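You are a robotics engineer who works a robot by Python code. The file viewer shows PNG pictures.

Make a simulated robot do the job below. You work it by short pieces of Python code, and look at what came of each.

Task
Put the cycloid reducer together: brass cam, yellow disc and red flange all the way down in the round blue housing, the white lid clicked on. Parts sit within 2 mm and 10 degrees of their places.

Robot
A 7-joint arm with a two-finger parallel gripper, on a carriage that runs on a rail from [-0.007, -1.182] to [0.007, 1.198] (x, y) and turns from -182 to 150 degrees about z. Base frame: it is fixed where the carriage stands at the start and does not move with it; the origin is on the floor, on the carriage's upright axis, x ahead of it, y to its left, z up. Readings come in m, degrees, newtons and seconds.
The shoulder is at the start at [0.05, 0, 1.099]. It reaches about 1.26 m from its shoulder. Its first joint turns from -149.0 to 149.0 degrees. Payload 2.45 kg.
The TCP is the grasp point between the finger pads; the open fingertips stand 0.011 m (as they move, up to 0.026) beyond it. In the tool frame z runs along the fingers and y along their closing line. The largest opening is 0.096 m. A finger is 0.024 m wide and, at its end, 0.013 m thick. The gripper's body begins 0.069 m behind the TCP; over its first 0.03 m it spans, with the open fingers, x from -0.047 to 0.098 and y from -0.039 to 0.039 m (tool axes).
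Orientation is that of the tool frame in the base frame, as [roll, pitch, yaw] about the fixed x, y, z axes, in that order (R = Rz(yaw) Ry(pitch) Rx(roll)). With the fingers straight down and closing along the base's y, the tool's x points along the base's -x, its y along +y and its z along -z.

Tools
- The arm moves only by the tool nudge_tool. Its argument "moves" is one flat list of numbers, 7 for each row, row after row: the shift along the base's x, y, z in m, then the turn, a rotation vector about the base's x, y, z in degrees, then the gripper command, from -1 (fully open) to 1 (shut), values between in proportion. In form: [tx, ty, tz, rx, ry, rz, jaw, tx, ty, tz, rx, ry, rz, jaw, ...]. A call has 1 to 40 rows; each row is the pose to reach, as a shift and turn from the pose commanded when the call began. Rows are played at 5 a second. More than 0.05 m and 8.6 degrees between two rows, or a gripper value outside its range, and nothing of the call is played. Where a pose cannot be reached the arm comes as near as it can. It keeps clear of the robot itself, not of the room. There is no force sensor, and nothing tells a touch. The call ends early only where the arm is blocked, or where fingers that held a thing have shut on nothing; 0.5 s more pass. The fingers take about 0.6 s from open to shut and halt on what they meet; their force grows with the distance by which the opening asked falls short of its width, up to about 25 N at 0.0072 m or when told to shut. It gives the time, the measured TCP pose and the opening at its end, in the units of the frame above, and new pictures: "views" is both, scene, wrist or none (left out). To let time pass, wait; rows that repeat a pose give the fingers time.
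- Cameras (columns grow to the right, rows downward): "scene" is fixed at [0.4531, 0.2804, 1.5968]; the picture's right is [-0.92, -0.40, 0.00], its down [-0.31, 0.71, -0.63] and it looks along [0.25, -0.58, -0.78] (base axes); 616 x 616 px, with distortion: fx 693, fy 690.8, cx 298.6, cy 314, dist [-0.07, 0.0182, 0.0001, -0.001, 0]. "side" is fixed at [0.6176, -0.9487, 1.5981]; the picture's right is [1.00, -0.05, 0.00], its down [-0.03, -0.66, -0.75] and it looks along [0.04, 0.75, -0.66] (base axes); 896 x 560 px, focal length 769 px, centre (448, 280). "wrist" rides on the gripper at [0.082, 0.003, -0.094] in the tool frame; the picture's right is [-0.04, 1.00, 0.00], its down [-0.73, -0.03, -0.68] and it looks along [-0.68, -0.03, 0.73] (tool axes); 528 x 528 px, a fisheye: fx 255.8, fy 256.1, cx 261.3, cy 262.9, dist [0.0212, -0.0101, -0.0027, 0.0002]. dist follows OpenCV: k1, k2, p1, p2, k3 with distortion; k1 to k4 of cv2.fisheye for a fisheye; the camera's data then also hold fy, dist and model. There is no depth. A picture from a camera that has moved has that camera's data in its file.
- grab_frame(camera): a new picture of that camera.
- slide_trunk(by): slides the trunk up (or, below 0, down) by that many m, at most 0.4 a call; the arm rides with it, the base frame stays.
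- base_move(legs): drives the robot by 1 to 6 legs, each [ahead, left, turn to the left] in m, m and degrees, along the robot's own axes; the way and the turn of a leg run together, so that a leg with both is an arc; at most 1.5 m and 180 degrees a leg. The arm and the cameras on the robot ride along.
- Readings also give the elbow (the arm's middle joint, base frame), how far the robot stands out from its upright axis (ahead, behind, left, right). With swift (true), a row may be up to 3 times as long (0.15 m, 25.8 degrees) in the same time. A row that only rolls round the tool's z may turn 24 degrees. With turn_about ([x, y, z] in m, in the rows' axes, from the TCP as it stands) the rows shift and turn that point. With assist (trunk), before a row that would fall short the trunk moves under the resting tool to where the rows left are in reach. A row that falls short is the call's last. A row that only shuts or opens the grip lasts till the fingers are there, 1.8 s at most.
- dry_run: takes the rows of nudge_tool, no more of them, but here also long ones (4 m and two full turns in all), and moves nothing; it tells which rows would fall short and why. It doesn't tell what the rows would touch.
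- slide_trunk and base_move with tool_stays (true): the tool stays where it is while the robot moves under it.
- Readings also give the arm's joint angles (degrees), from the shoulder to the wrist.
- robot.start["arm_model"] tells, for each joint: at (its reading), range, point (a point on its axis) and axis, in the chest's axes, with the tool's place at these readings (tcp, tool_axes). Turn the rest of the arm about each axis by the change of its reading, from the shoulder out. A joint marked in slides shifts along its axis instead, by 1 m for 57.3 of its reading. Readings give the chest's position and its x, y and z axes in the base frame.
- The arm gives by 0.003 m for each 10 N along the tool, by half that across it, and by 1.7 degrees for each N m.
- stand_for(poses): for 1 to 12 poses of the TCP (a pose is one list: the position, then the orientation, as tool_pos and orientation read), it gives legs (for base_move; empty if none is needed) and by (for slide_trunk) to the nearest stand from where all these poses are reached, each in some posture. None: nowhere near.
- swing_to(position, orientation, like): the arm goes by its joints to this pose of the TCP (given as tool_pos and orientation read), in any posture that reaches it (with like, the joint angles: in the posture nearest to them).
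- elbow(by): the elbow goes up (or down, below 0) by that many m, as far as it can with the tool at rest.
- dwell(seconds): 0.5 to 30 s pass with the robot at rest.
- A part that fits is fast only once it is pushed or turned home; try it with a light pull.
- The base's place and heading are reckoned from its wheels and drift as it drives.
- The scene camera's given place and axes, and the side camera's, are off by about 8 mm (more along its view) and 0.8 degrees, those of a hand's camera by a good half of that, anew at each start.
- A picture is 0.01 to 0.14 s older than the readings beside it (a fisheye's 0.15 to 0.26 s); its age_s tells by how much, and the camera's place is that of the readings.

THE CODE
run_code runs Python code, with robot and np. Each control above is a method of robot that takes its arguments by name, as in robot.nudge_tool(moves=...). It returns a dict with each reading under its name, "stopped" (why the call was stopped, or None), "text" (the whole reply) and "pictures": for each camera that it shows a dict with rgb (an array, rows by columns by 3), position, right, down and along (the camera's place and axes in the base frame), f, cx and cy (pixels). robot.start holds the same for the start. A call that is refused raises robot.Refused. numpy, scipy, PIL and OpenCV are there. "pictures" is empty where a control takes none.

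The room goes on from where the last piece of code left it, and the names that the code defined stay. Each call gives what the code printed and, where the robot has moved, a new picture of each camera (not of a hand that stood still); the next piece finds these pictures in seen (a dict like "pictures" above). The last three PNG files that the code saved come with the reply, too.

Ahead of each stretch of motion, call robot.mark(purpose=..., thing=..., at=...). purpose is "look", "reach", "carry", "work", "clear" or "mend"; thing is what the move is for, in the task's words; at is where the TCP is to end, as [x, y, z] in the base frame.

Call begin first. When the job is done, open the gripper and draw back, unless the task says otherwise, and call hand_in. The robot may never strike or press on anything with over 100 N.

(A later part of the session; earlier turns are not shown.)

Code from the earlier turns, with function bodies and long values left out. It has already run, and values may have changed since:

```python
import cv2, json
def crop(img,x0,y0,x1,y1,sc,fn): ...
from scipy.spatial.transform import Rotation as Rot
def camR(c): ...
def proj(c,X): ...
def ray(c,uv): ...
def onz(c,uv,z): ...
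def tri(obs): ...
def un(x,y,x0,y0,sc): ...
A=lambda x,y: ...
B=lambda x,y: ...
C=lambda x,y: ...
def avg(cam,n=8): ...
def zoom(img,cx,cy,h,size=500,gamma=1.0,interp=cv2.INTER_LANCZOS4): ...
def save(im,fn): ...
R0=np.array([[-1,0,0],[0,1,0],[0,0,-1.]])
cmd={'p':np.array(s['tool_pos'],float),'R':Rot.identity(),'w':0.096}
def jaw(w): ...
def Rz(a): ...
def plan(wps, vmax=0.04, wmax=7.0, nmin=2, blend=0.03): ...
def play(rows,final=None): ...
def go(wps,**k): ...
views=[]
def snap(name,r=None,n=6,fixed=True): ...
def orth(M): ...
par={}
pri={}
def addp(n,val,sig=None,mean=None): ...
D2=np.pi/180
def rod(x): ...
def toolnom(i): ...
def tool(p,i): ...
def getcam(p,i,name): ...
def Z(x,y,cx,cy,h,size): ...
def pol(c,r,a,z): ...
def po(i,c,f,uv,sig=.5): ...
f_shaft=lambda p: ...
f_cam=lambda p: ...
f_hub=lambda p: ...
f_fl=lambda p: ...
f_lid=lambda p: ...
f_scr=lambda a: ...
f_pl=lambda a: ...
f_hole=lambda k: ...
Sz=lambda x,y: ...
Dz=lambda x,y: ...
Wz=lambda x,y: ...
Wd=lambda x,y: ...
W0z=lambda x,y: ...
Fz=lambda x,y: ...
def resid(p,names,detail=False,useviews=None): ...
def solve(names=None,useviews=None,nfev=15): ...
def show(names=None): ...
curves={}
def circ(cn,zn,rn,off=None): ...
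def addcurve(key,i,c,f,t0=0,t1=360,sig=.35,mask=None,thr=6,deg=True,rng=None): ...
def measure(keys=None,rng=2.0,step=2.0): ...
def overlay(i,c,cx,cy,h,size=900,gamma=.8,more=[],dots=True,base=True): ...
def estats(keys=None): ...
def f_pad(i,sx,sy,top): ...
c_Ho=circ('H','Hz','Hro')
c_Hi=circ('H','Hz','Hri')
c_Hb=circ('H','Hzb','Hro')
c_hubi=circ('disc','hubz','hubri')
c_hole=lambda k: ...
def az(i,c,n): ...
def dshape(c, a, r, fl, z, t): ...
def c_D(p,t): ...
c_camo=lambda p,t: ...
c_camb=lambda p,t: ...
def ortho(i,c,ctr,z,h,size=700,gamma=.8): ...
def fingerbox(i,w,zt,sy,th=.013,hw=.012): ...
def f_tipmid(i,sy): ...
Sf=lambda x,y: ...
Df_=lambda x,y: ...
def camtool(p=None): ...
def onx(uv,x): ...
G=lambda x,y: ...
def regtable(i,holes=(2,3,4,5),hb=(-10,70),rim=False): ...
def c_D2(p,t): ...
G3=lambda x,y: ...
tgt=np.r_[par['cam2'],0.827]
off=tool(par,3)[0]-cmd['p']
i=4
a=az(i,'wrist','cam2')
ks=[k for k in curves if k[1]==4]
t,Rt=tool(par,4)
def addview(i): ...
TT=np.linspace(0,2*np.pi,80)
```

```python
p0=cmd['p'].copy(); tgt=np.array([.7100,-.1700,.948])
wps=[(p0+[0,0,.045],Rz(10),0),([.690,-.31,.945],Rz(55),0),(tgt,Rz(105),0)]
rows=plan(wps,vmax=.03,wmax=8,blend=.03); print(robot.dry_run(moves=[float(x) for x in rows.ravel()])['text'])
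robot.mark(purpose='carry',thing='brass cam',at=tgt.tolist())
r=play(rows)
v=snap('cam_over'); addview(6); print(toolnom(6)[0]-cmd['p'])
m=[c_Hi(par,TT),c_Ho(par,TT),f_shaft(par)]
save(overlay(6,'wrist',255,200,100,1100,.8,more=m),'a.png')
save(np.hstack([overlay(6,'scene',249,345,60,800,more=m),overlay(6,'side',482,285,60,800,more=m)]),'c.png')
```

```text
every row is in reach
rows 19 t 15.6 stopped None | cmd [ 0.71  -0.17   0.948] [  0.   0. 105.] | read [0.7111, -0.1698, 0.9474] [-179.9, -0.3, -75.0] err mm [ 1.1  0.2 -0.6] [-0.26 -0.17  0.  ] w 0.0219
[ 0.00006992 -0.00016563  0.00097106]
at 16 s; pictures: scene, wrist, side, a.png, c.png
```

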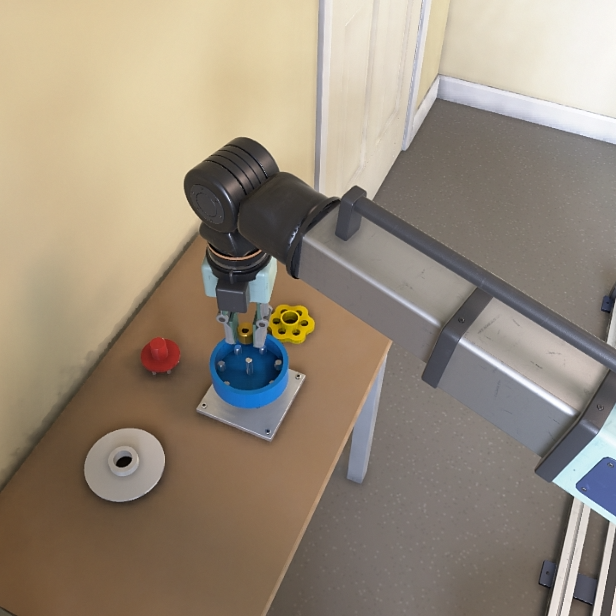

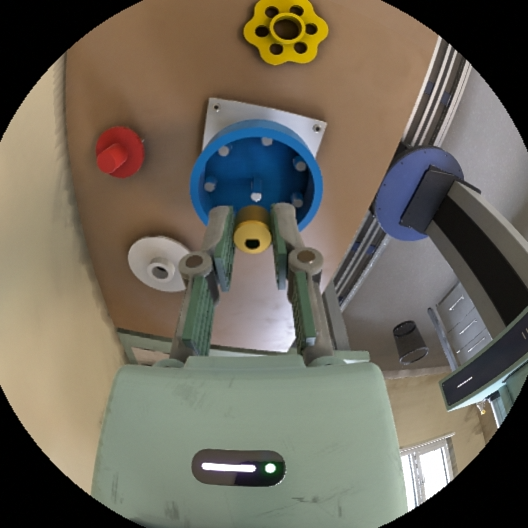

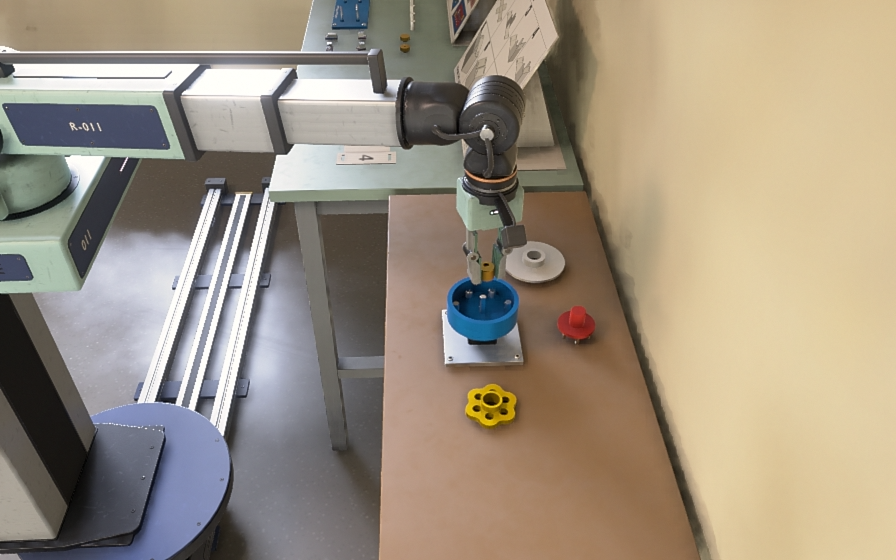

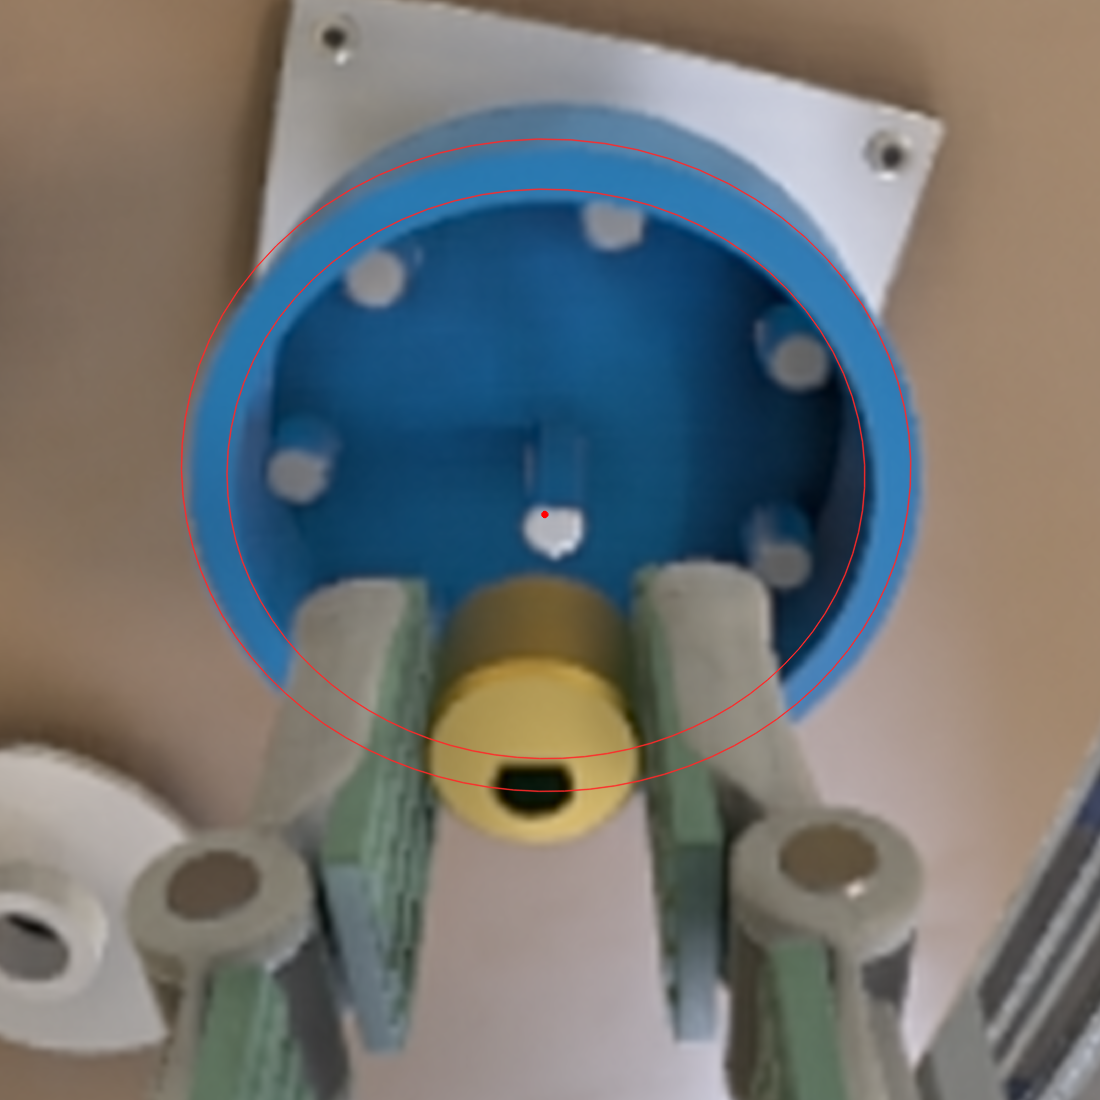

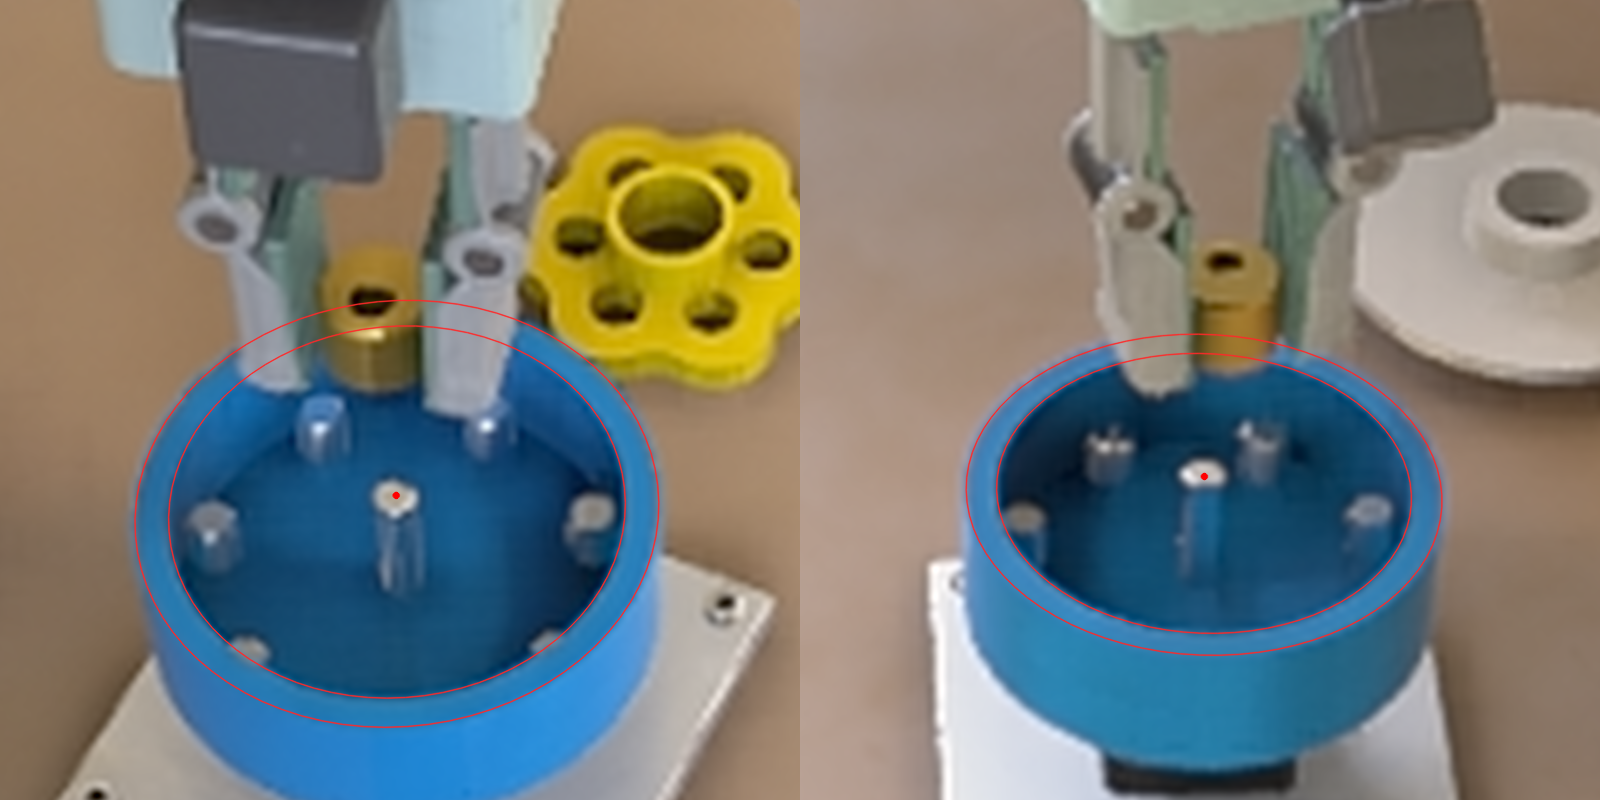

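```python
def polymask(shape,polys,dil=2):
    m=np.zeros(shape[:2],np.uint8)
    for pl in polys: cv2.fillPoly(m,[np.round(np.array(pl)).astype(np.int32)],1)
    return cv2.dilate(m,np.ones((2*dil+1,)*2,np.uint8))>0
G6=lambda x,y:Z(x,y,255,200,100,1100)
mk_cam=polymask((528,528),[[G6(*q) for q in[(295,590),(640,560),(775,560),(785,690),(830,800),(925,840),(925,1100),(125,1100),(125,860),(250,815),(285,690)]]])
FF=np.diag([1.,-1,-1])
def held(i,n,fl):
    def f(p,t=None):
        tp,Rt=tool(p,i); h=p[n]; L=fl(p,t); return tp+(h[:3]+L@(rod(h[3:])@FF).T)@Rt.T
    return f
l_D=lambda p,t:dshape([-p['ecc'][0],0],0,p['Dr'][0],p['Df'][0],0,t)
l_camo=lambda p,t:pol([0,0],p['camr'][0],t,-.0005)
l_camb=lambda p,t:pol([0,0],p['camr'][0],t,p['tz'][0]-p['camz'][0]+.0005)
def laz(i,c,n):
    tp,Rt=tool(par,i); h=par[n]; d=(rod(h[3:])@FF).T@(Rt.T@(getcam(par,i,c)['position']-tp)-h[:3]); return np.degrees(np.arctan2(d[1],d[0]))
addp('hc',[-.0008,0,.0105,0,0,0],[.002,.002,.001,1*D2,1*D2,10*D2])
addp('pinC',.0365); addp('pina',0.); addp('pinz',.858); addp('pinr',.0045); addp('sha',285*D2); addp('shr',.0039); addp('shf',.0028)
f_pin=lambda k:(lambda p:pol(p['H'],p['pinC'][0],p['pina'][0]+k*2*np.pi/7,p['pinz'][0])[0])
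c_pin=lambda k:circ(f_pin(k),'pinz','pinr')
c_sh=lambda p,t:dshape(p['H'],p['sha'][0],p['shr'][0],p['shf'][0],p['shz'][0],t)
i=6
po(6,'wrist',f_scr(225),G6(891,156),.4); po(6,'wrist',f_scr(315),G6(333,37),.4); po(6,'wrist',f_shaft,G6(553,527)); po(6,'wrist',f_hub,(286.5,28),1.5)
solve(['v6'],useviews=[6])
addcurve('Hi',6,'wrist',c_Hi,mask=mk_cam); a=az(6,'wrist','H'); addcurve('Ho',6,'wrist',c_Ho,a+65,a+295,mask=mk_cam); addcurve('Hb',6,'wrist',c_Hb,a-45,a+45)
addcurve('hubi',6,'wrist',c_hubi)
for k in range(6): addcurve('hole%d'%k,6,'wrist',c_hole(k)) if k in(0,1,2,3) else None
a=az(6,'wrist','fl'); addcurve('flp1',6,'wrist',circ('fl','flpz','flpr'),a+90,a+145); addcurve('flp2',6,'wrist',circ('fl','flpz','flpr'),a+215,a+270)
a=az(6,'wrist','lid'); addcurve('lid',6,'wrist',circ('lid','lidz','lidr'),a+80,a+280,mask=mk_cam)
ks=[k for k in curves if k[1]==6]
for rg in(3,1.5): measure(ks,rng=rg); solve(['v6'],useviews=[6])
show(['v6'])
cw=getcam(par,6,'wrist')
for q in[(298,477),(375,277),(612,223),(799,362),(783,566)]:
    X=onz(cw,G6(*q),.860)[0][:2]-par['H']; print(np.hypot(*X),np.degrees(np.arctan2(X[1],X[0])),np.degrees(np.arctan2(X[1],X[0]))%(360/7))
for q in[(326,524),(784,517)]:
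    X=onz(getcam(par,0,'scene'),Sz(*q),.860)[0][:2]-par['H']; print(np.hypot(*X),np.degrees(np.arctan2(X[1],X[0])),np.degrees(np.arctan2(X[1],X[0]))%(360/7))
estats(ks)
save(np.hstack([zoom(v['wrist']['img'],256,190,18,800),ortho(6,'wrist',par['H'],par['shz'][0],.012,800,1)]),'a.png')
```

```text
v6 [ 1.07 -0.98 -0.73 -1.05 -4.48 -4.14] +- [0.08 0.07 0.08 0.51 0.75 0.36]
0.03770378357678625 13.958474351135418 13.958474351135418
0.03764105353493763 -38.19622693992682 13.232344488644614
0.03686650473509463 -90.36340439940933 12.493738457733528
0.037916034289934564 -142.58033038896247 11.705383896751826
0.03834902941555564 165.893215736191 11.607501450476704
0.03819055788542726 10.541985074512633 10.541985074512633
0.03821615494238849 -140.44528217238738 13.840432113326912
('Hi', 6, 'wrist') 58 mean 0.05 sd 0.20
('Ho', 6, 'wrist') 49 mean 0.17 sd 0.15
('Hb', 6, 'wrist') 49 mean 0.17 sd 0.13
('hubi', 6, 'wrist') 41 mean 0.09 sd 0.15
('hole0', 6, 'wrist') 19 mean 0.08 sd 0.36
('hole1', 6, 'wrist') 20 mean -0.20 sd 0.44
('hole2', 6, 'wrist') 19 mean -0.00 sd 0.21
('hole3', 6, 'wrist') 18 mean -0.18 sd 0.42
('flp1', 6, 'wrist') 11 mean 0.09 sd 0.10
('flp2', 6, 'wrist') 10 mean 0.53 sd 0.16
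('lid', 6, 'wrist') 37 mean -0.18 sd 0.21
at 16 s; pictures: a.png
```

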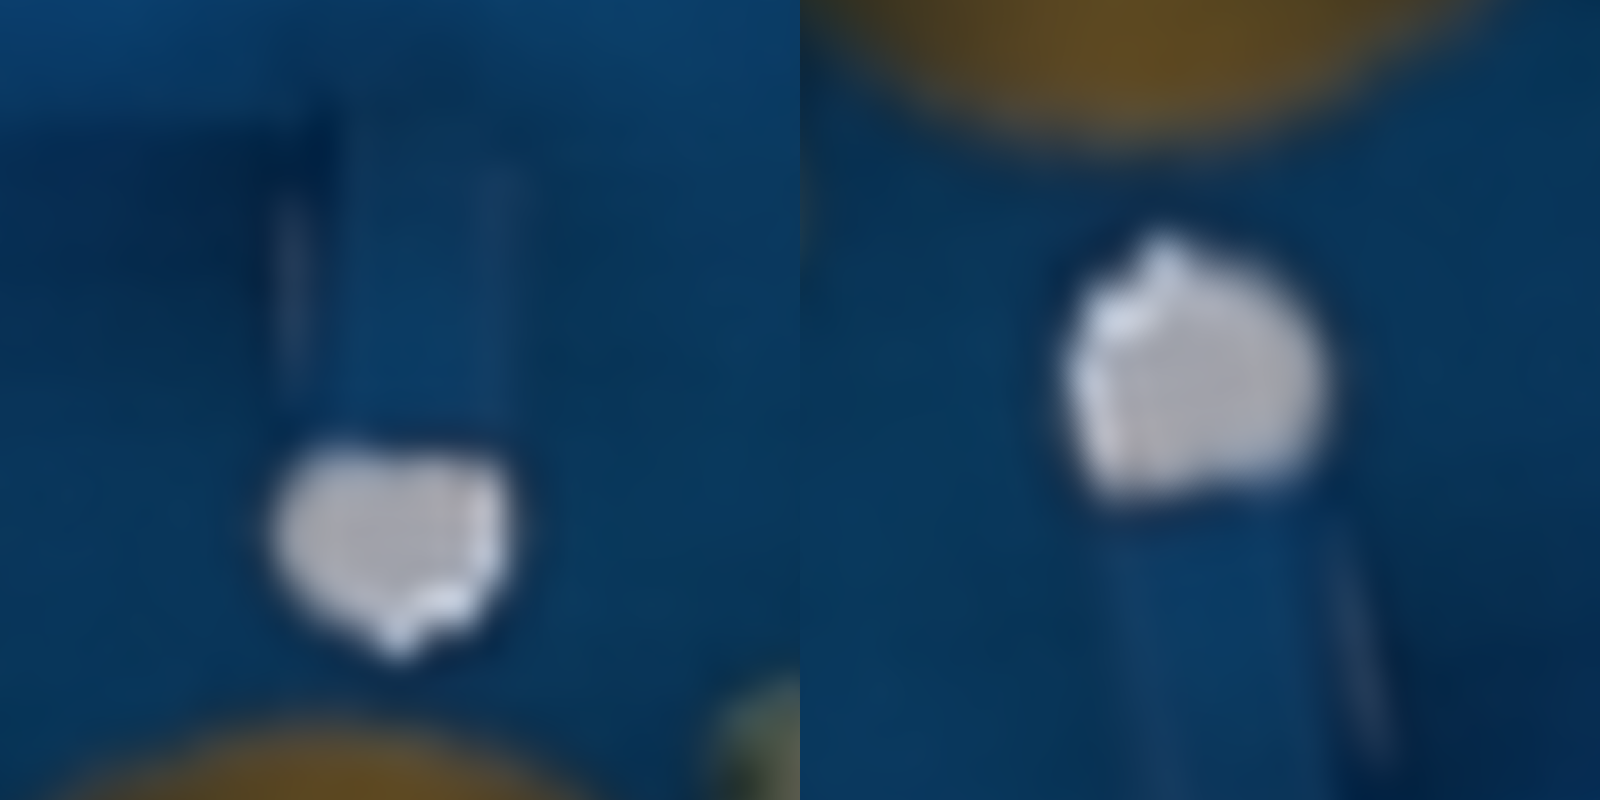

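```python
addp('pina',12.3*D2); addp('pinC',.038); addp('pinz',.859); addp('sha',276*D2)
for k in (0,3,4,6): addcurve('pin%d'%k,6,'wrist',c_pin(k),sig=.4,thr=10)
addcurve('pin5',6,'wrist',c_pin(5),20,160,sig=.4,thr=10)
po(0,'scene',f_pin(0),Sz(326,524)); po(0,'scene',f_pin(4),Sz(784,517)); po(0,'side',f_pin(0),Dz(717,256)); po(0,'side',f_pin(3),Dz(354,266))
addcurve('sh',6,'wrist',c_sh,sig=.35,thr=10)
for c in('wrist','scene','side'):
    a=laz(6,c,'hc')
    addcurve('D',6,c,held(6,'hc',l_D),sig=.25 if c=='wrist' else .4)
    addcurve('camo',6,c,held(6,'hc',l_camo),a+(80 if c=='wrist' else 110),a+(280 if c=='wrist' else 250),thr=4)
    addcurve('camb',6,c,held(6,'hc',l_camb),a-55,a+55,thr=4)
ks=[k for k in curves if k[1]==6]
for rg in(2,1.5): measure(ks,rng=rg,step=1.5); solve(['v6','hc','pina','pinC','pinz','pinr','sha','shr','shf'],useviews=[6])
import time; t0=time.time(); print(solve(),time.time()-t0); measure(rng=1.25); print(solve())
show(); print('angles',par['pina']/D2,par['sha']/D2,par['hc'][3:]/D2); estats(ks)
save(overlay(6,'wrist',255,190,72,1100),'a.png')
save(np.hstack([overlay(6,'scene',247,347,30,700),overlay(6,'side',484,285,30,700)]),'c.png')
```

```text
(np.float64(1185.6605585177772), 2912) 5.837071180343628
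(np.float64(979.6024347184501), 2637)
scene [-8.38 -8.79  0.64 -1.7   2.    9.56] +- [1.72 1.76 1.94 1.17 1.3  2.22]
side [ 1.41 -6.54  2.44  1.35 -5.16  2.62] +- [1.76 1.43 2.04 1.31 1.34 2.15]
he [  0.56   4.49  -4.91 -11.52   1.45   5.76] +- [0.35 0.24 0.67 1.14 1.35 1.99]
v0 [-0.44  0.    0.06  0.3  -1.79  3.21] +- [0.7  0.68 0.73 1.47 1.8  1.47]
v1 [-0.27  1.22  0.22 -0.37  0.25  2.55] +- [0.37 0.33 0.38 1.26 1.46 1.32]
H [ 708.29 -166.57] +- [0.56 0.59]
Hz [876.42] +- [0.74]
shz [880.68] +- [0.78]
cam [ 681.87 -406.05] +- [0.45 0.34]
camz [815.89] +- [0.76]
disc [ 710.85 -296.93] +- [0.44 0.4 ]
hubz [816.08] +- [0.75]
discz [806.07] +- [0.76]
holeC [20.57] +- [0.05]
disca [325.2] +- [2.42]
fl [ 846.99 -161.82] +- [0.7  0.72]
flz [843.71] +- [0.94]
lid [805.83  -3.85] +- [0.88 0.96]
lidhz [818.82] +- [1.1]
scr [ 66.53  -3.91 808.45] +- [0.23 3.13 0.83]
pl [ 77.74 805.92] +- [0.32 0.84]
T0 [ 566.91 -534.41] +- [1.59 2.21]
T1 [ 921.75 -533.23] +- [3.87 3.33]
Tz [798.45] +- [2.99]
pad [11.3  42.87 11.23  1.7 ] +- [0.15 0.28 0.13 0.14]
g1 [49.44 24.42] +- [0.32 0.6 ]
Hro [49.9] +- [0.11]
Hri [43.43] +- [0.1]
Hzb [844.3] +- [0.75]
camr [10.32] +- [0.05]
hubri [11.24] +- [0.03]
hubro [14.] +- [1000.]
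holer [5.67] +- [0.02]
flpz [819.16] +- [0.82]
flpr [26.84] +- [0.15]
lidr [50.24] +- [0.15]
lidz [807.97] +- [0.85]
lidri [12.] +- [1000.]
cama [3223.07] +- [29.41]
ecc [3.09] +- [0.07]
Dr [3.98] +- [0.03]
Df [2.97] +- [0.06]
tz [796.97] +- [0.78]
camrt [10.] +- [1000.]
fth [11.15] +- [0.58]
v2 [-0.52 -0.88 -0.01  3.64  2.09 -1.16] +- [0.41 0.35 0.45 1.75 2.02 1.84]
v3 [ 0.13  0.35 -0.03  1.    0.42  0.4 ] +- [0.37 0.33 0.39 1.5  1.78 1.5 ]
cam2 [ 674.48 -409.18] +- [0.44 0.34]
cama2 [3170.88] +- [17.2]
g3 [57.65 23.28] +- [0.33 0.6 ]
v4 [ 0.21  0.04 -0.16 -0.53 -0.31 -1.66] +- [0.37 0.33 0.39 1.4  1.76 1.5 ]
v5 [ 0.64  0.11 -0.08 -1.17 -0.37 -0.54] +- [0.42 0.35 0.46 1.73 2.01 1.88]
v6 [ 0.36 -0.66 -0.02 -0.42 -2.68 -1.69] +- [0.57 0.58 0.4  1.56 1.47 1.31]
hc [-0.11 -0.12 10.35 -0.44 14.13 72.8 ] +- [ 0.33  0.11  0.65  9.1   7.85 26.97]
pinC [37.76] +- [0.1]
pina [221.43] +- [2.7]
pinz [861.71] +- [0.76]
pinr [4.03] +- [0.05]
sha [4889.64] +- [85.15]
shr [3.84] +- [0.1]
shf [2.83] +- [0.19]
angles [12.68704159] [280.15575708] [-0.02517459  0.80951745  4.17097977]
('Hi', 6, 'wrist') 58 mean 0.04 sd 0.20
('Ho', 6, 'wrist') 49 mean 0.06 sd 0.14
('Hb', 6, 'wrist') 49 mean 0.03 sd 0.13
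('hubi', 6, 'wrist') 41 mean 0.07 sd 0.13
('hole0', 6, 'wrist') 18 mean 0.00 sd 0.20
('hole1', 6, 'wrist') 20 mean -0.20 sd 0.37
('hole2', 6, 'wrist') 19 mean -0.00 sd 0.17
('hole3', 6, 'wrist') 18 mean -0.18 sd 0.41
('flp1', 6, 'wrist') 11 mean 0.02 sd 0.07
('flp2', 6, 'wrist') 10 mean 0.13 sd 0.15
('lid', 6, 'wrist') 37 mean -0.08 sd 0.15
('pin0', 6, 'wrist') 14 mean 0.23 sd 0.27
('pin3', 6, 'wrist') 13 mean 0.20 sd 0.46
('pin4', 6, 'wrist') 14 mean -0.10 sd 0.27
('pin6', 6, 'wrist') 16 mean -0.20 sd 0.24
('pin5', 6, 'wrist') 6 mean 0.01 sd 0.19
('sh', 6, 'wrist') 15 mean 0.02 sd 0.24
('D', 6, 'wrist') 20 mean -0.04 sd 0.10
('camo', 6, 'wrist') 28 mean -0.13 sd 0.39
('camb', 6, 'wrist') 16 mean 0.07 sd 0.18
('D', 6, 'scene') 9 mean -0.08 sd 0.17
('camo', 6, 'scene') 9 mean -0.07 sd 0.36
('camb', 6, 'scene') 7 mean -0.10 sd 0.25
('D', 6, 'side') 7 mean -0.28 sd 0.30
('camo', 6, 'side') 3 mean -0.08 sd 0.73
('camb', 6, 'side') 6 mean -0.50 sd 0.18
at 16 s; pictures: a.png, c.png
```

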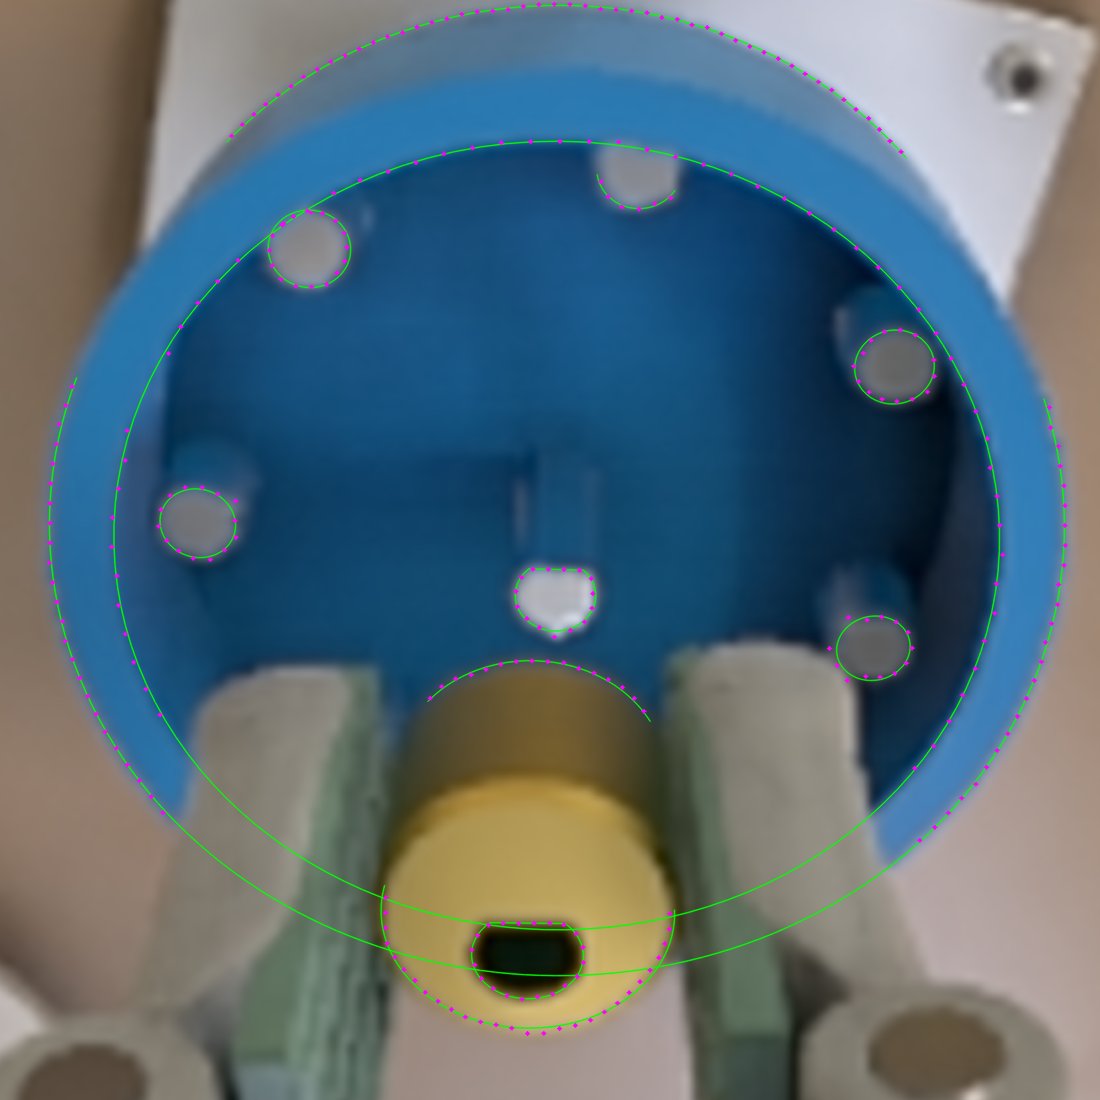

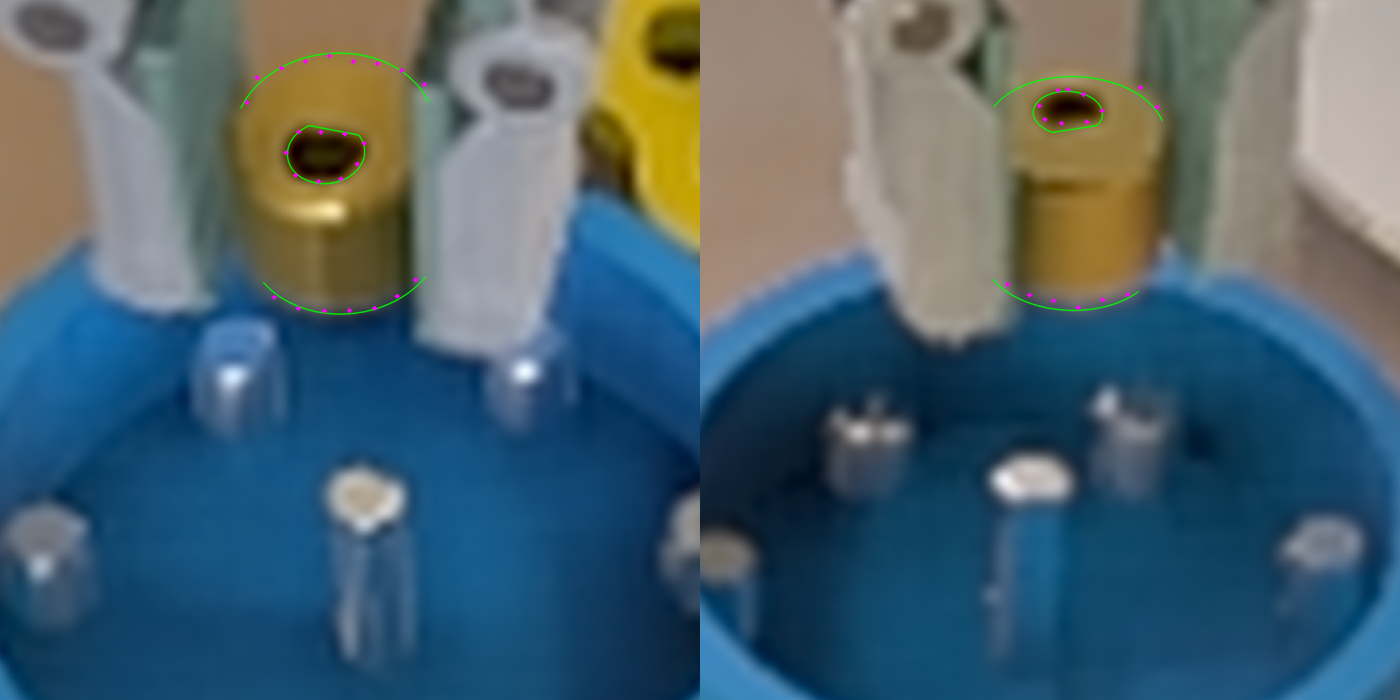

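```python
def vplane(i,c,ctr,z0,z1,hw=.008,ppm=25000,fw=.0028):
    cam=getcam(par,i,c); a=az(i,c,np.array(ctr))*D2; e=np.array([np.cos(a),np.sin(a)]); u=np.array([-e[1],e[0]])
    us=np.arange(-hw,hw,1/ppm)+.5/ppm; zs=np.arange(z1,z0,-1/ppm*1.5); U,Zz=np.meshgrid(us,zs)
    X=np.c_[ctr[0]+e[0]*fw+u[0]*U.ravel(),ctr[1]+e[1]*fw+u[1]*U.ravel(),Zz.ravel()]
    uv=proj(cam,X).reshape(*U.shape,2).astype(np.float32)
    return cv2.remap(views[i][c]['img'],uv[...,0],uv[...,1],cv2.INTER_LANCZOS4),us,zs,np.degrees(a)
v['wrist'].update({k:x for k,x in avg('wrist',16).items() if k in('img','rgb')})
ims=[]
for i,c in[(6,'wrist'),(1,'wrist'),(3,'wrist'),(0,'side')]:
    o,us,zs,a=vplane(i,c,par['H'],.845,.890); print(i,c,'az',a)
    sel=(zs<.875)&(zs>(.858 if i!=3 else .868)); pr=o[sel].mean(0); print(np.c_[us[6::12]*1e3,pr[6::12]].round(1).T)
    im=(255*(np.clip(o*1.5,0,255)/255)**.8).astype(np.uint8)
    for ang,col in[(270,(255,0,0)),(280,(0,255,0))]:
        for sg in(-1,1):
            uu=.00385*np.sin((ang-a+sg*43)*D2); x=int((uu+.008)*25000); cv2.line(im,(x,330),(x,380),col,1)
    for sg in(-1,1): x=int((sg*.00385+.008)*25000); cv2.line(im,(x,330),(x,380),(255,255,0),1)
    ims.append(im)
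save(np.hstack(ims),'a.png')
```

```text
6 wrist az -79.56885489616499
[[-7.7 -7.3 -6.8 -6.3 -5.8 -5.3 -4.9 -4.4 -3.9 -3.4 -2.9 -2.5 -2.  -1.5 -1.  -0.5 -0.1  0.4  0.9  1.4  1.9  2.3  2.8  3.3  3.8  4.3  4.7  5.2  5.7  6.2  6.7  7.1  7.6]
 [ 8.   7.9  7.9  7.9  7.8  8.1  9.9 12.5 15.3 17.6 17.2 14.1 11.9 11.3 10.9 10.6 10.5 10.4 11.7 13.2 12.2 11.  14.1 21.7 24.8 17.   8.1  6.   6.2  5.9  6.   6.   6.2]
 [52.1 51.7 51.6 51.2 50.4 49.6 50.2 51.8 54.3 57.2 58.1 56.6 55.6 55.9 55.8 55.6 55.5 55.2 55.7 55.6 51.8 46.6 45.5 49.9 51.6 44.8 38.1 38.5 40.4 41.  41.6 42.1 42.5]
 [86.7 86.1 85.7 85.3 84.4 83.6 84.3 86.3 89.5 93.3 95.  93.9 93.2 93.6 93.5 93.2 93.1 92.8 93.1 92.4 87.5 80.6 77.6 80.2 80.9 74.1 68.  69.  71.6 72.8 73.8 74.6 75.4]]
1 wrist az -114.50292727960414
[[ -7.7  -7.3  -6.8  -6.3  -5.8  -5.3  -4.9  -4.4  -3.9  -3.4  -2.9  -2.5  -2.   -1.5  -1.   -0.5  -0.1   0.4   0.9   1.4   1.9   2.3   2.8   3.3   3.8   4.3   4.7
    5.2   5.7   6.2   6.7   7.1   7.6]
 [  6.    5.8   5.7   5.5   5.    5.3   9.6  18.8  27.2  28.3  22.8  17.1  15.1  16.1  17.3  17.1  15.6  14.4  14.1  14.3  15.1  17.   19.8  20.4  15.7   8.1   3.
    2.5   4.    5.1   5.7   5.8   5.6]
 [ 29.9  29.6  29.4  29.   28.3  28.7  33.7  44.2  54.7  58.7  56.8  55.   57.1  61.7  65.9  67.7  67.6  67.   66.7  66.6  66.3  66.4  66.6  63.8  55.2  43.4  34.4
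   30.5  29.7  29.6  29.6  29.7  29.8]
 [ 50.9  50.5  50.3  50.   49.5  50.4  56.2  68.   80.2  86.2  86.7  87.5  92.2  99.3 105.7 109.3 110.5 110.5 110.3 109.7 108.5 107.3 105.6 100.4  89.1  74.5  62.8
   56.7  54.3  53.3  52.9  52.8  52.9]]
3 wrist az -116.01006482133427
[[ -7.7  -7.3  -6.8  -6.3  -5.8  -5.3  -4.9  -4.4  -3.9  -3.4  -2.9  -2.5  -2.   -1.5  -1.   -0.5  -0.1   0.4   0.9   1.4   1.9   2.3   2.8   3.3   3.8   4.3   4.7
    5.2   5.7   6.2   6.7   7.1   7.6]
 [  2.1   2.7   3.7   4.1   4.2  10.1  33.1  68.   86.7  73.   46.3  31.   29.3  35.2  42.6  44.5  41.7  39.7  39.9  40.   40.2  42.3  46.   46.4  37.   20.    6.3
    1.8   2.5   3.2   3.3   3.6   4. ]
 [ 15.8  18.7  21.7  23.3  23.9  29.   51.1  85.9 105.8  94.6  71.   59.   60.4  69.   78.7  82.4  81.   80.1  80.8  81.   80.8  82.1  84.6  83.2  71.8  52.4  35.6
   28.3  27.8  28.5  29.   29.8  31. ]
 [ 28.5  33.6  38.7  42.2  44.1  50.1  72.8 108.5 130.1 121.1 100.1  90.6  94.7 106.1 118.7 124.5 124.8 125.  126.3 126.6 126.2 126.6 127.5 123.7 109.1  86.1  65.7
   55.5  52.8  52.3  52.3  53.2  54.7]]
0 side az -96.45835532384457
[[ -7.7  -7.3  -6.8  -6.3  -5.8  -5.3  -4.9  -4.4  -3.9  -3.4  -2.9  -2.5  -2.   -1.5  -1.   -0.5  -0.1   0.4   0.9   1.4   1.9   2.3   2.8   3.3   3.8   4.3   4.7
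    5.2   5.7   6.2   6.7   7.1   7.6]
 [  7.9   8.4   9.2  10.4  12.5  16.4  22.7  30.9  38.9  43.9  43.8  38.8  31.3  23.8  18.   14.1  12.   11.2  11.7  13.   14.   13.4  11.1   7.7   4.5   2.6   2.5
    3.6   5.1   6.5   7.5   8.1   8.5]
 [ 46.3  45.7  45.   44.1  43.8  45.1  48.9  55.5  63.   68.9  71.5  70.5  67.8  65.1  63.8  63.7  64.4  65.5  67.   68.5  68.9  67.4  63.6  58.4  53.1  49.1  47.1
   46.5  46.9  47.5  48.1  48.6  49. ]
 [ 74.6  73.8  72.6  71.2  70.4  71.2  74.7  81.3  89.3  96.2 100.5 101.5 100.9 100.3 100.8 102.1 103.6 105.1 106.6 107.8 107.7 105.2 100.2  93.7  87.   81.8  78.6
   77.1  76.9  77.1  77.5  78.1  78.6]]
at 16 s; pictures: a.png
```

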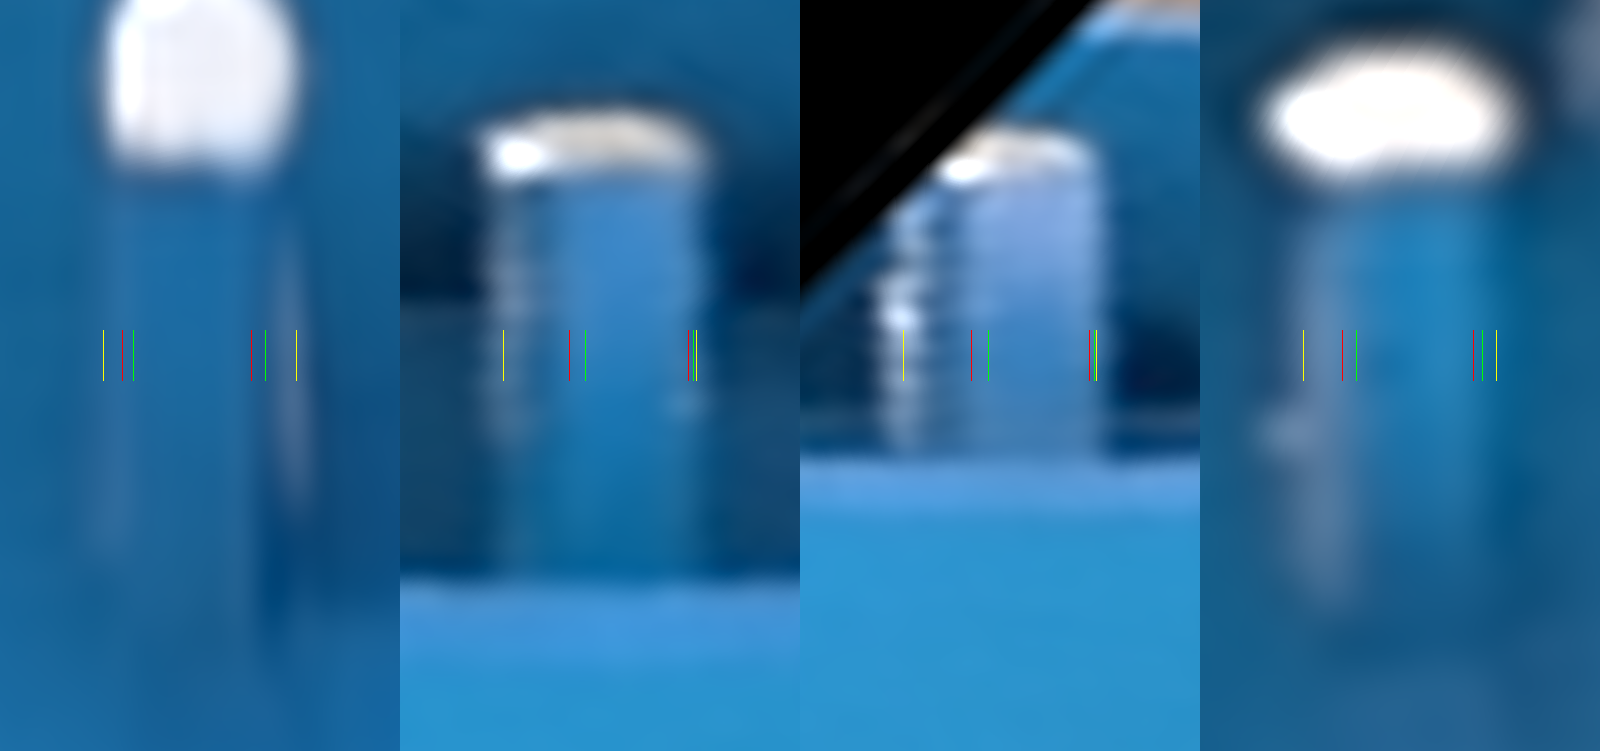

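```python
addp('sha',269.8*D2,.5*D2)
for k in('D','camo','camb'):
    cu=curves[(k,6,'wrist')]; curves[(k,5,'wrist')]=dict(cu,i=5,f=held(5,'hc',{'D':l_D,'camo':l_camo,'camb':l_camb}[k]))
for k in curves:
    if k[0]=='camo': curves[k]['sig']=.6
measure([k for k in curves if k[0] in('D','camo','camb')],rng=1.25,step=1.2); solve(['hc','cam','cam2','cama','cama2','ecc','camr','Dr','Df','camz','tz','v6']); show(['hc','ecc','camr','Dr','Df','camz','tz']); print(par['hc'][3:]/D2,par['cama']/D2,par['cama2']/D2)
def toolerr(i):
    t,Rt=tool(par,i); c=views[i]['cmd']; return t-c['p'],(Rot.from_matrix(Rt)*(c['R']*Rot.from_matrix(R0)).inv()).as_rotvec(degrees=True)
for i in range(7): e=toolerr(i); print(i,(e[0]*1e3).round(2),e[1].round(2))
def intool(n,L): h=par[n]; return h[:3]+rod(h[3:])@FF@np.array(L,float)
hb=intool('hc',[-par['ecc'][0],0,-.018]); print('hole bottom',hb*1e3,'top',intool('hc',[-par['ecc'][0],0,0])*1e3)
yaw=93.0
tgt=np.r_[par['H'],par['shz']+.0035]-Rz(yaw).as_matrix()@R0@hb
print(tgt)
robot.mark(purpose='carry',thing='brass cam',at=tgt.tolist())
r=go([(tgt-[.0004,-.0005,0],Rz(yaw),0)],vmax=.007)
v=snap('cam_low'); i=len(views)-1; addview(i)
def reghouse(i,mk,disc=True,pins=(0,3,4,6),fl=True,lid=True,hbr=35):
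    addcurve('Hi',i,'wrist',c_Hi,mask=mk); a=az(i,'wrist','H'); addcurve('Ho',i,'wrist',c_Ho,a+65,a+295,mask=mk); addcurve('Hb',i,'wrist',c_Hb,a-hbr,a+hbr,mask=mk)
    if disc:
        addcurve('hubi',i,'wrist',c_hubi,mask=mk)
    if fl: a=az(i,'wrist','fl'); addcurve('flp1',i,'wrist',circ('fl','flpz','flpr'),a+90,a+135,mask=mk); addcurve('flp2',i,'wrist',circ('fl','flpz','flpr'),a+225,a+270,mask=mk)
    if lid: a=az(i,'wrist','lid'); addcurve('lid',i,'wrist',circ('lid','lidz','lidr'),a+80,a+280,mask=mk)
    ks=[k for k in curves if k[1]==i]
    for rg in(4,2): measure(ks,rng=rg); solve(['v%d'%i],useviews=[i])
    for k in pins: addcurve('pin%d'%k,i,'wrist',c_pin(k),sig=.4,thr=10,mask=mk)
    ks=[k for k in curves if k[1]==i]; measure(ks,rng=1.25); solve(['v%d'%i],useviews=[i])
def regcam(i,n='hc',cams=('wrist','scene','side'),free=False):
    for c in cams:
        a=laz(i,c,n)
        addcurve('D',i,c,held(i,n,l_D),sig=.25 if c=='wrist' else .4)
        addcurve('camo',i,c,held(i,n,l_camo),a+(80 if c=='wrist' else 110),a+(280 if c=='wrist' else 250),thr=4,sig=.6)
        addcurve('camb',i,c,held(i,n,l_camb),a-55,a+55,thr=4,sig=.35 if c=='wrist' else .6)
    ks=[k for k in curves if k[1]==i]
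    for rg in(2,1.25): measure(ks,rng=rg,step=1.5); solve(['v%d'%i]+([n] if free else []),useviews=[i])
reghouse(i,mk_cam); regcam(i); estats([k for k in curves if k[1]==i]); print(toolerr(i))
def camrep(i,n='hc'):
    t,Rt=tool(par,i)
    for nm,z in(('top',0),('bottom',-.018)): print('hole',nm,'- shaft top, mm',((t+Rt@intool(n,[-par['ecc'][0],0,z])-f_shaft(par))*1e3).round(2))
    d=Rt@rod(par[n][3:])@[1,0,0]; print('flat dir',np.degrees(np.arctan2(d[1],d[0]))%360)
camrep(i)
save(overlay(i,'wrist',255,220,95,1100),'a.png')
save(np.hstack([overlay(i,'scene',248,357,30,700),overlay(i,'side',484,295,30,700)]),'c.png')
```

```text
hc [-0.05 -0.16 10.41 -7.32 10.54 49.93] +- [ 0.09  0.06  0.11  6.62  5.42 19.86]
ecc [3.17] +- [0.06]
camr [10.43] +- [0.04]
Dr [3.99] +- [0.02]
Df [2.95] +- [0.04]
camz [815.67] +- [0.13]
tz [797.12] +- [0.14]
[-0.41963909  0.60418134  2.86101602] [183.8298015] [181.6109462]
0 [-0.04 -0.6   0.76] [ 0.02 -0.1   0.18]
1 [ 1.13 -0.73  0.51] [-0.21 -0.07  0.2 ]
2 [1.43 0.9  2.1 ] [0.41 0.26 0.15]
3 [ 0.52 -0.71  0.38] [0.08 0.09 0.21]
4 [ 0.02  0.3  -0.58] [0.05 0.05 0.12]
5 [ 0.36  0.35 -0.39] [0.   0.04 0.18]
6 [ 0.45 -0.8   0.97] [-0.18 -0.21 -0.09]
hole bottom [-3.03083514 -0.1776968  28.44436905] top [-3.21726946 -0.31420984 10.44585227]
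[ 0.70827275 -0.16960187  0.91262521]
rows 7 t 17.5 stopped None | cmd [ 0.7079 -0.1691  0.9126] [ 0.  0. 93.] | read [0.708, -0.1688, 0.9132] [180.0, -0.1, -86.8] err mm [0.1 0.3 0.6] [-0.1  -0.01  0.2 ] w 0.0219
('Hi', 7, 'wrist') 57 mean -0.05 sd 0.27
('Ho', 7, 'wrist') 44 mean 0.10 sd 0.14
('Hb', 7, 'wrist') 61 mean 0.03 sd 0.16
('hubi', 7, 'wrist') 49 mean 0.15 sd 0.11
('flp1', 7, 'wrist') 12 mean 0.01 sd 0.11
('flp2', 7, 'wrist') 11 mean 0.03 sd 0.09
('lid', 7, 'wrist') 45 mean -0.03 sd 0.28
('pin0', 7, 'wrist') 18 mean 0.14 sd 0.29
('pin3', 7, 'wrist') 19 mean 0.27 sd 0.37
('pin4', 7, 'wrist') 23 mean -0.01 sd 0.45
('pin6', 7, 'wrist') 25 mean -0.02 sd 0.35
('D', 7, 'wrist') 27 mean -0.08 sd 0.10
('camo', 7, 'wrist') 39 mean 0.20 sd 0.71
('camb', 7, 'wrist') 22 mean 0.06 sd 0.15
('D', 7, 'scene') 11 mean -0.21 sd 0.25
('camo', 7, 'scene') 12 mean 0.14 sd 0.31
('camb', 7, 'scene') 8 mean -0.02 sd 0.31
('D', 7, 'side') 10 mean -0.35 sd 0.13
('camo', 7, 'side') 7 mean 0.38 sd 0.37
('camb', 7, 'side') 7 mean 0.16 sd 0.10
(array([ 0.0000156 , -0.00011473,  0.00196347]), array([-0.13432814, -0.01077249,  0.31600063]))
hole top - shaft top, mm [-0.27  0.55 23.45]
hole bottom - shaft top, mm [-0.4   0.32  5.46]
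flat dir 270.45699391898467
at 17 s; pictures: scene, wrist, side, a.png, c.png
```

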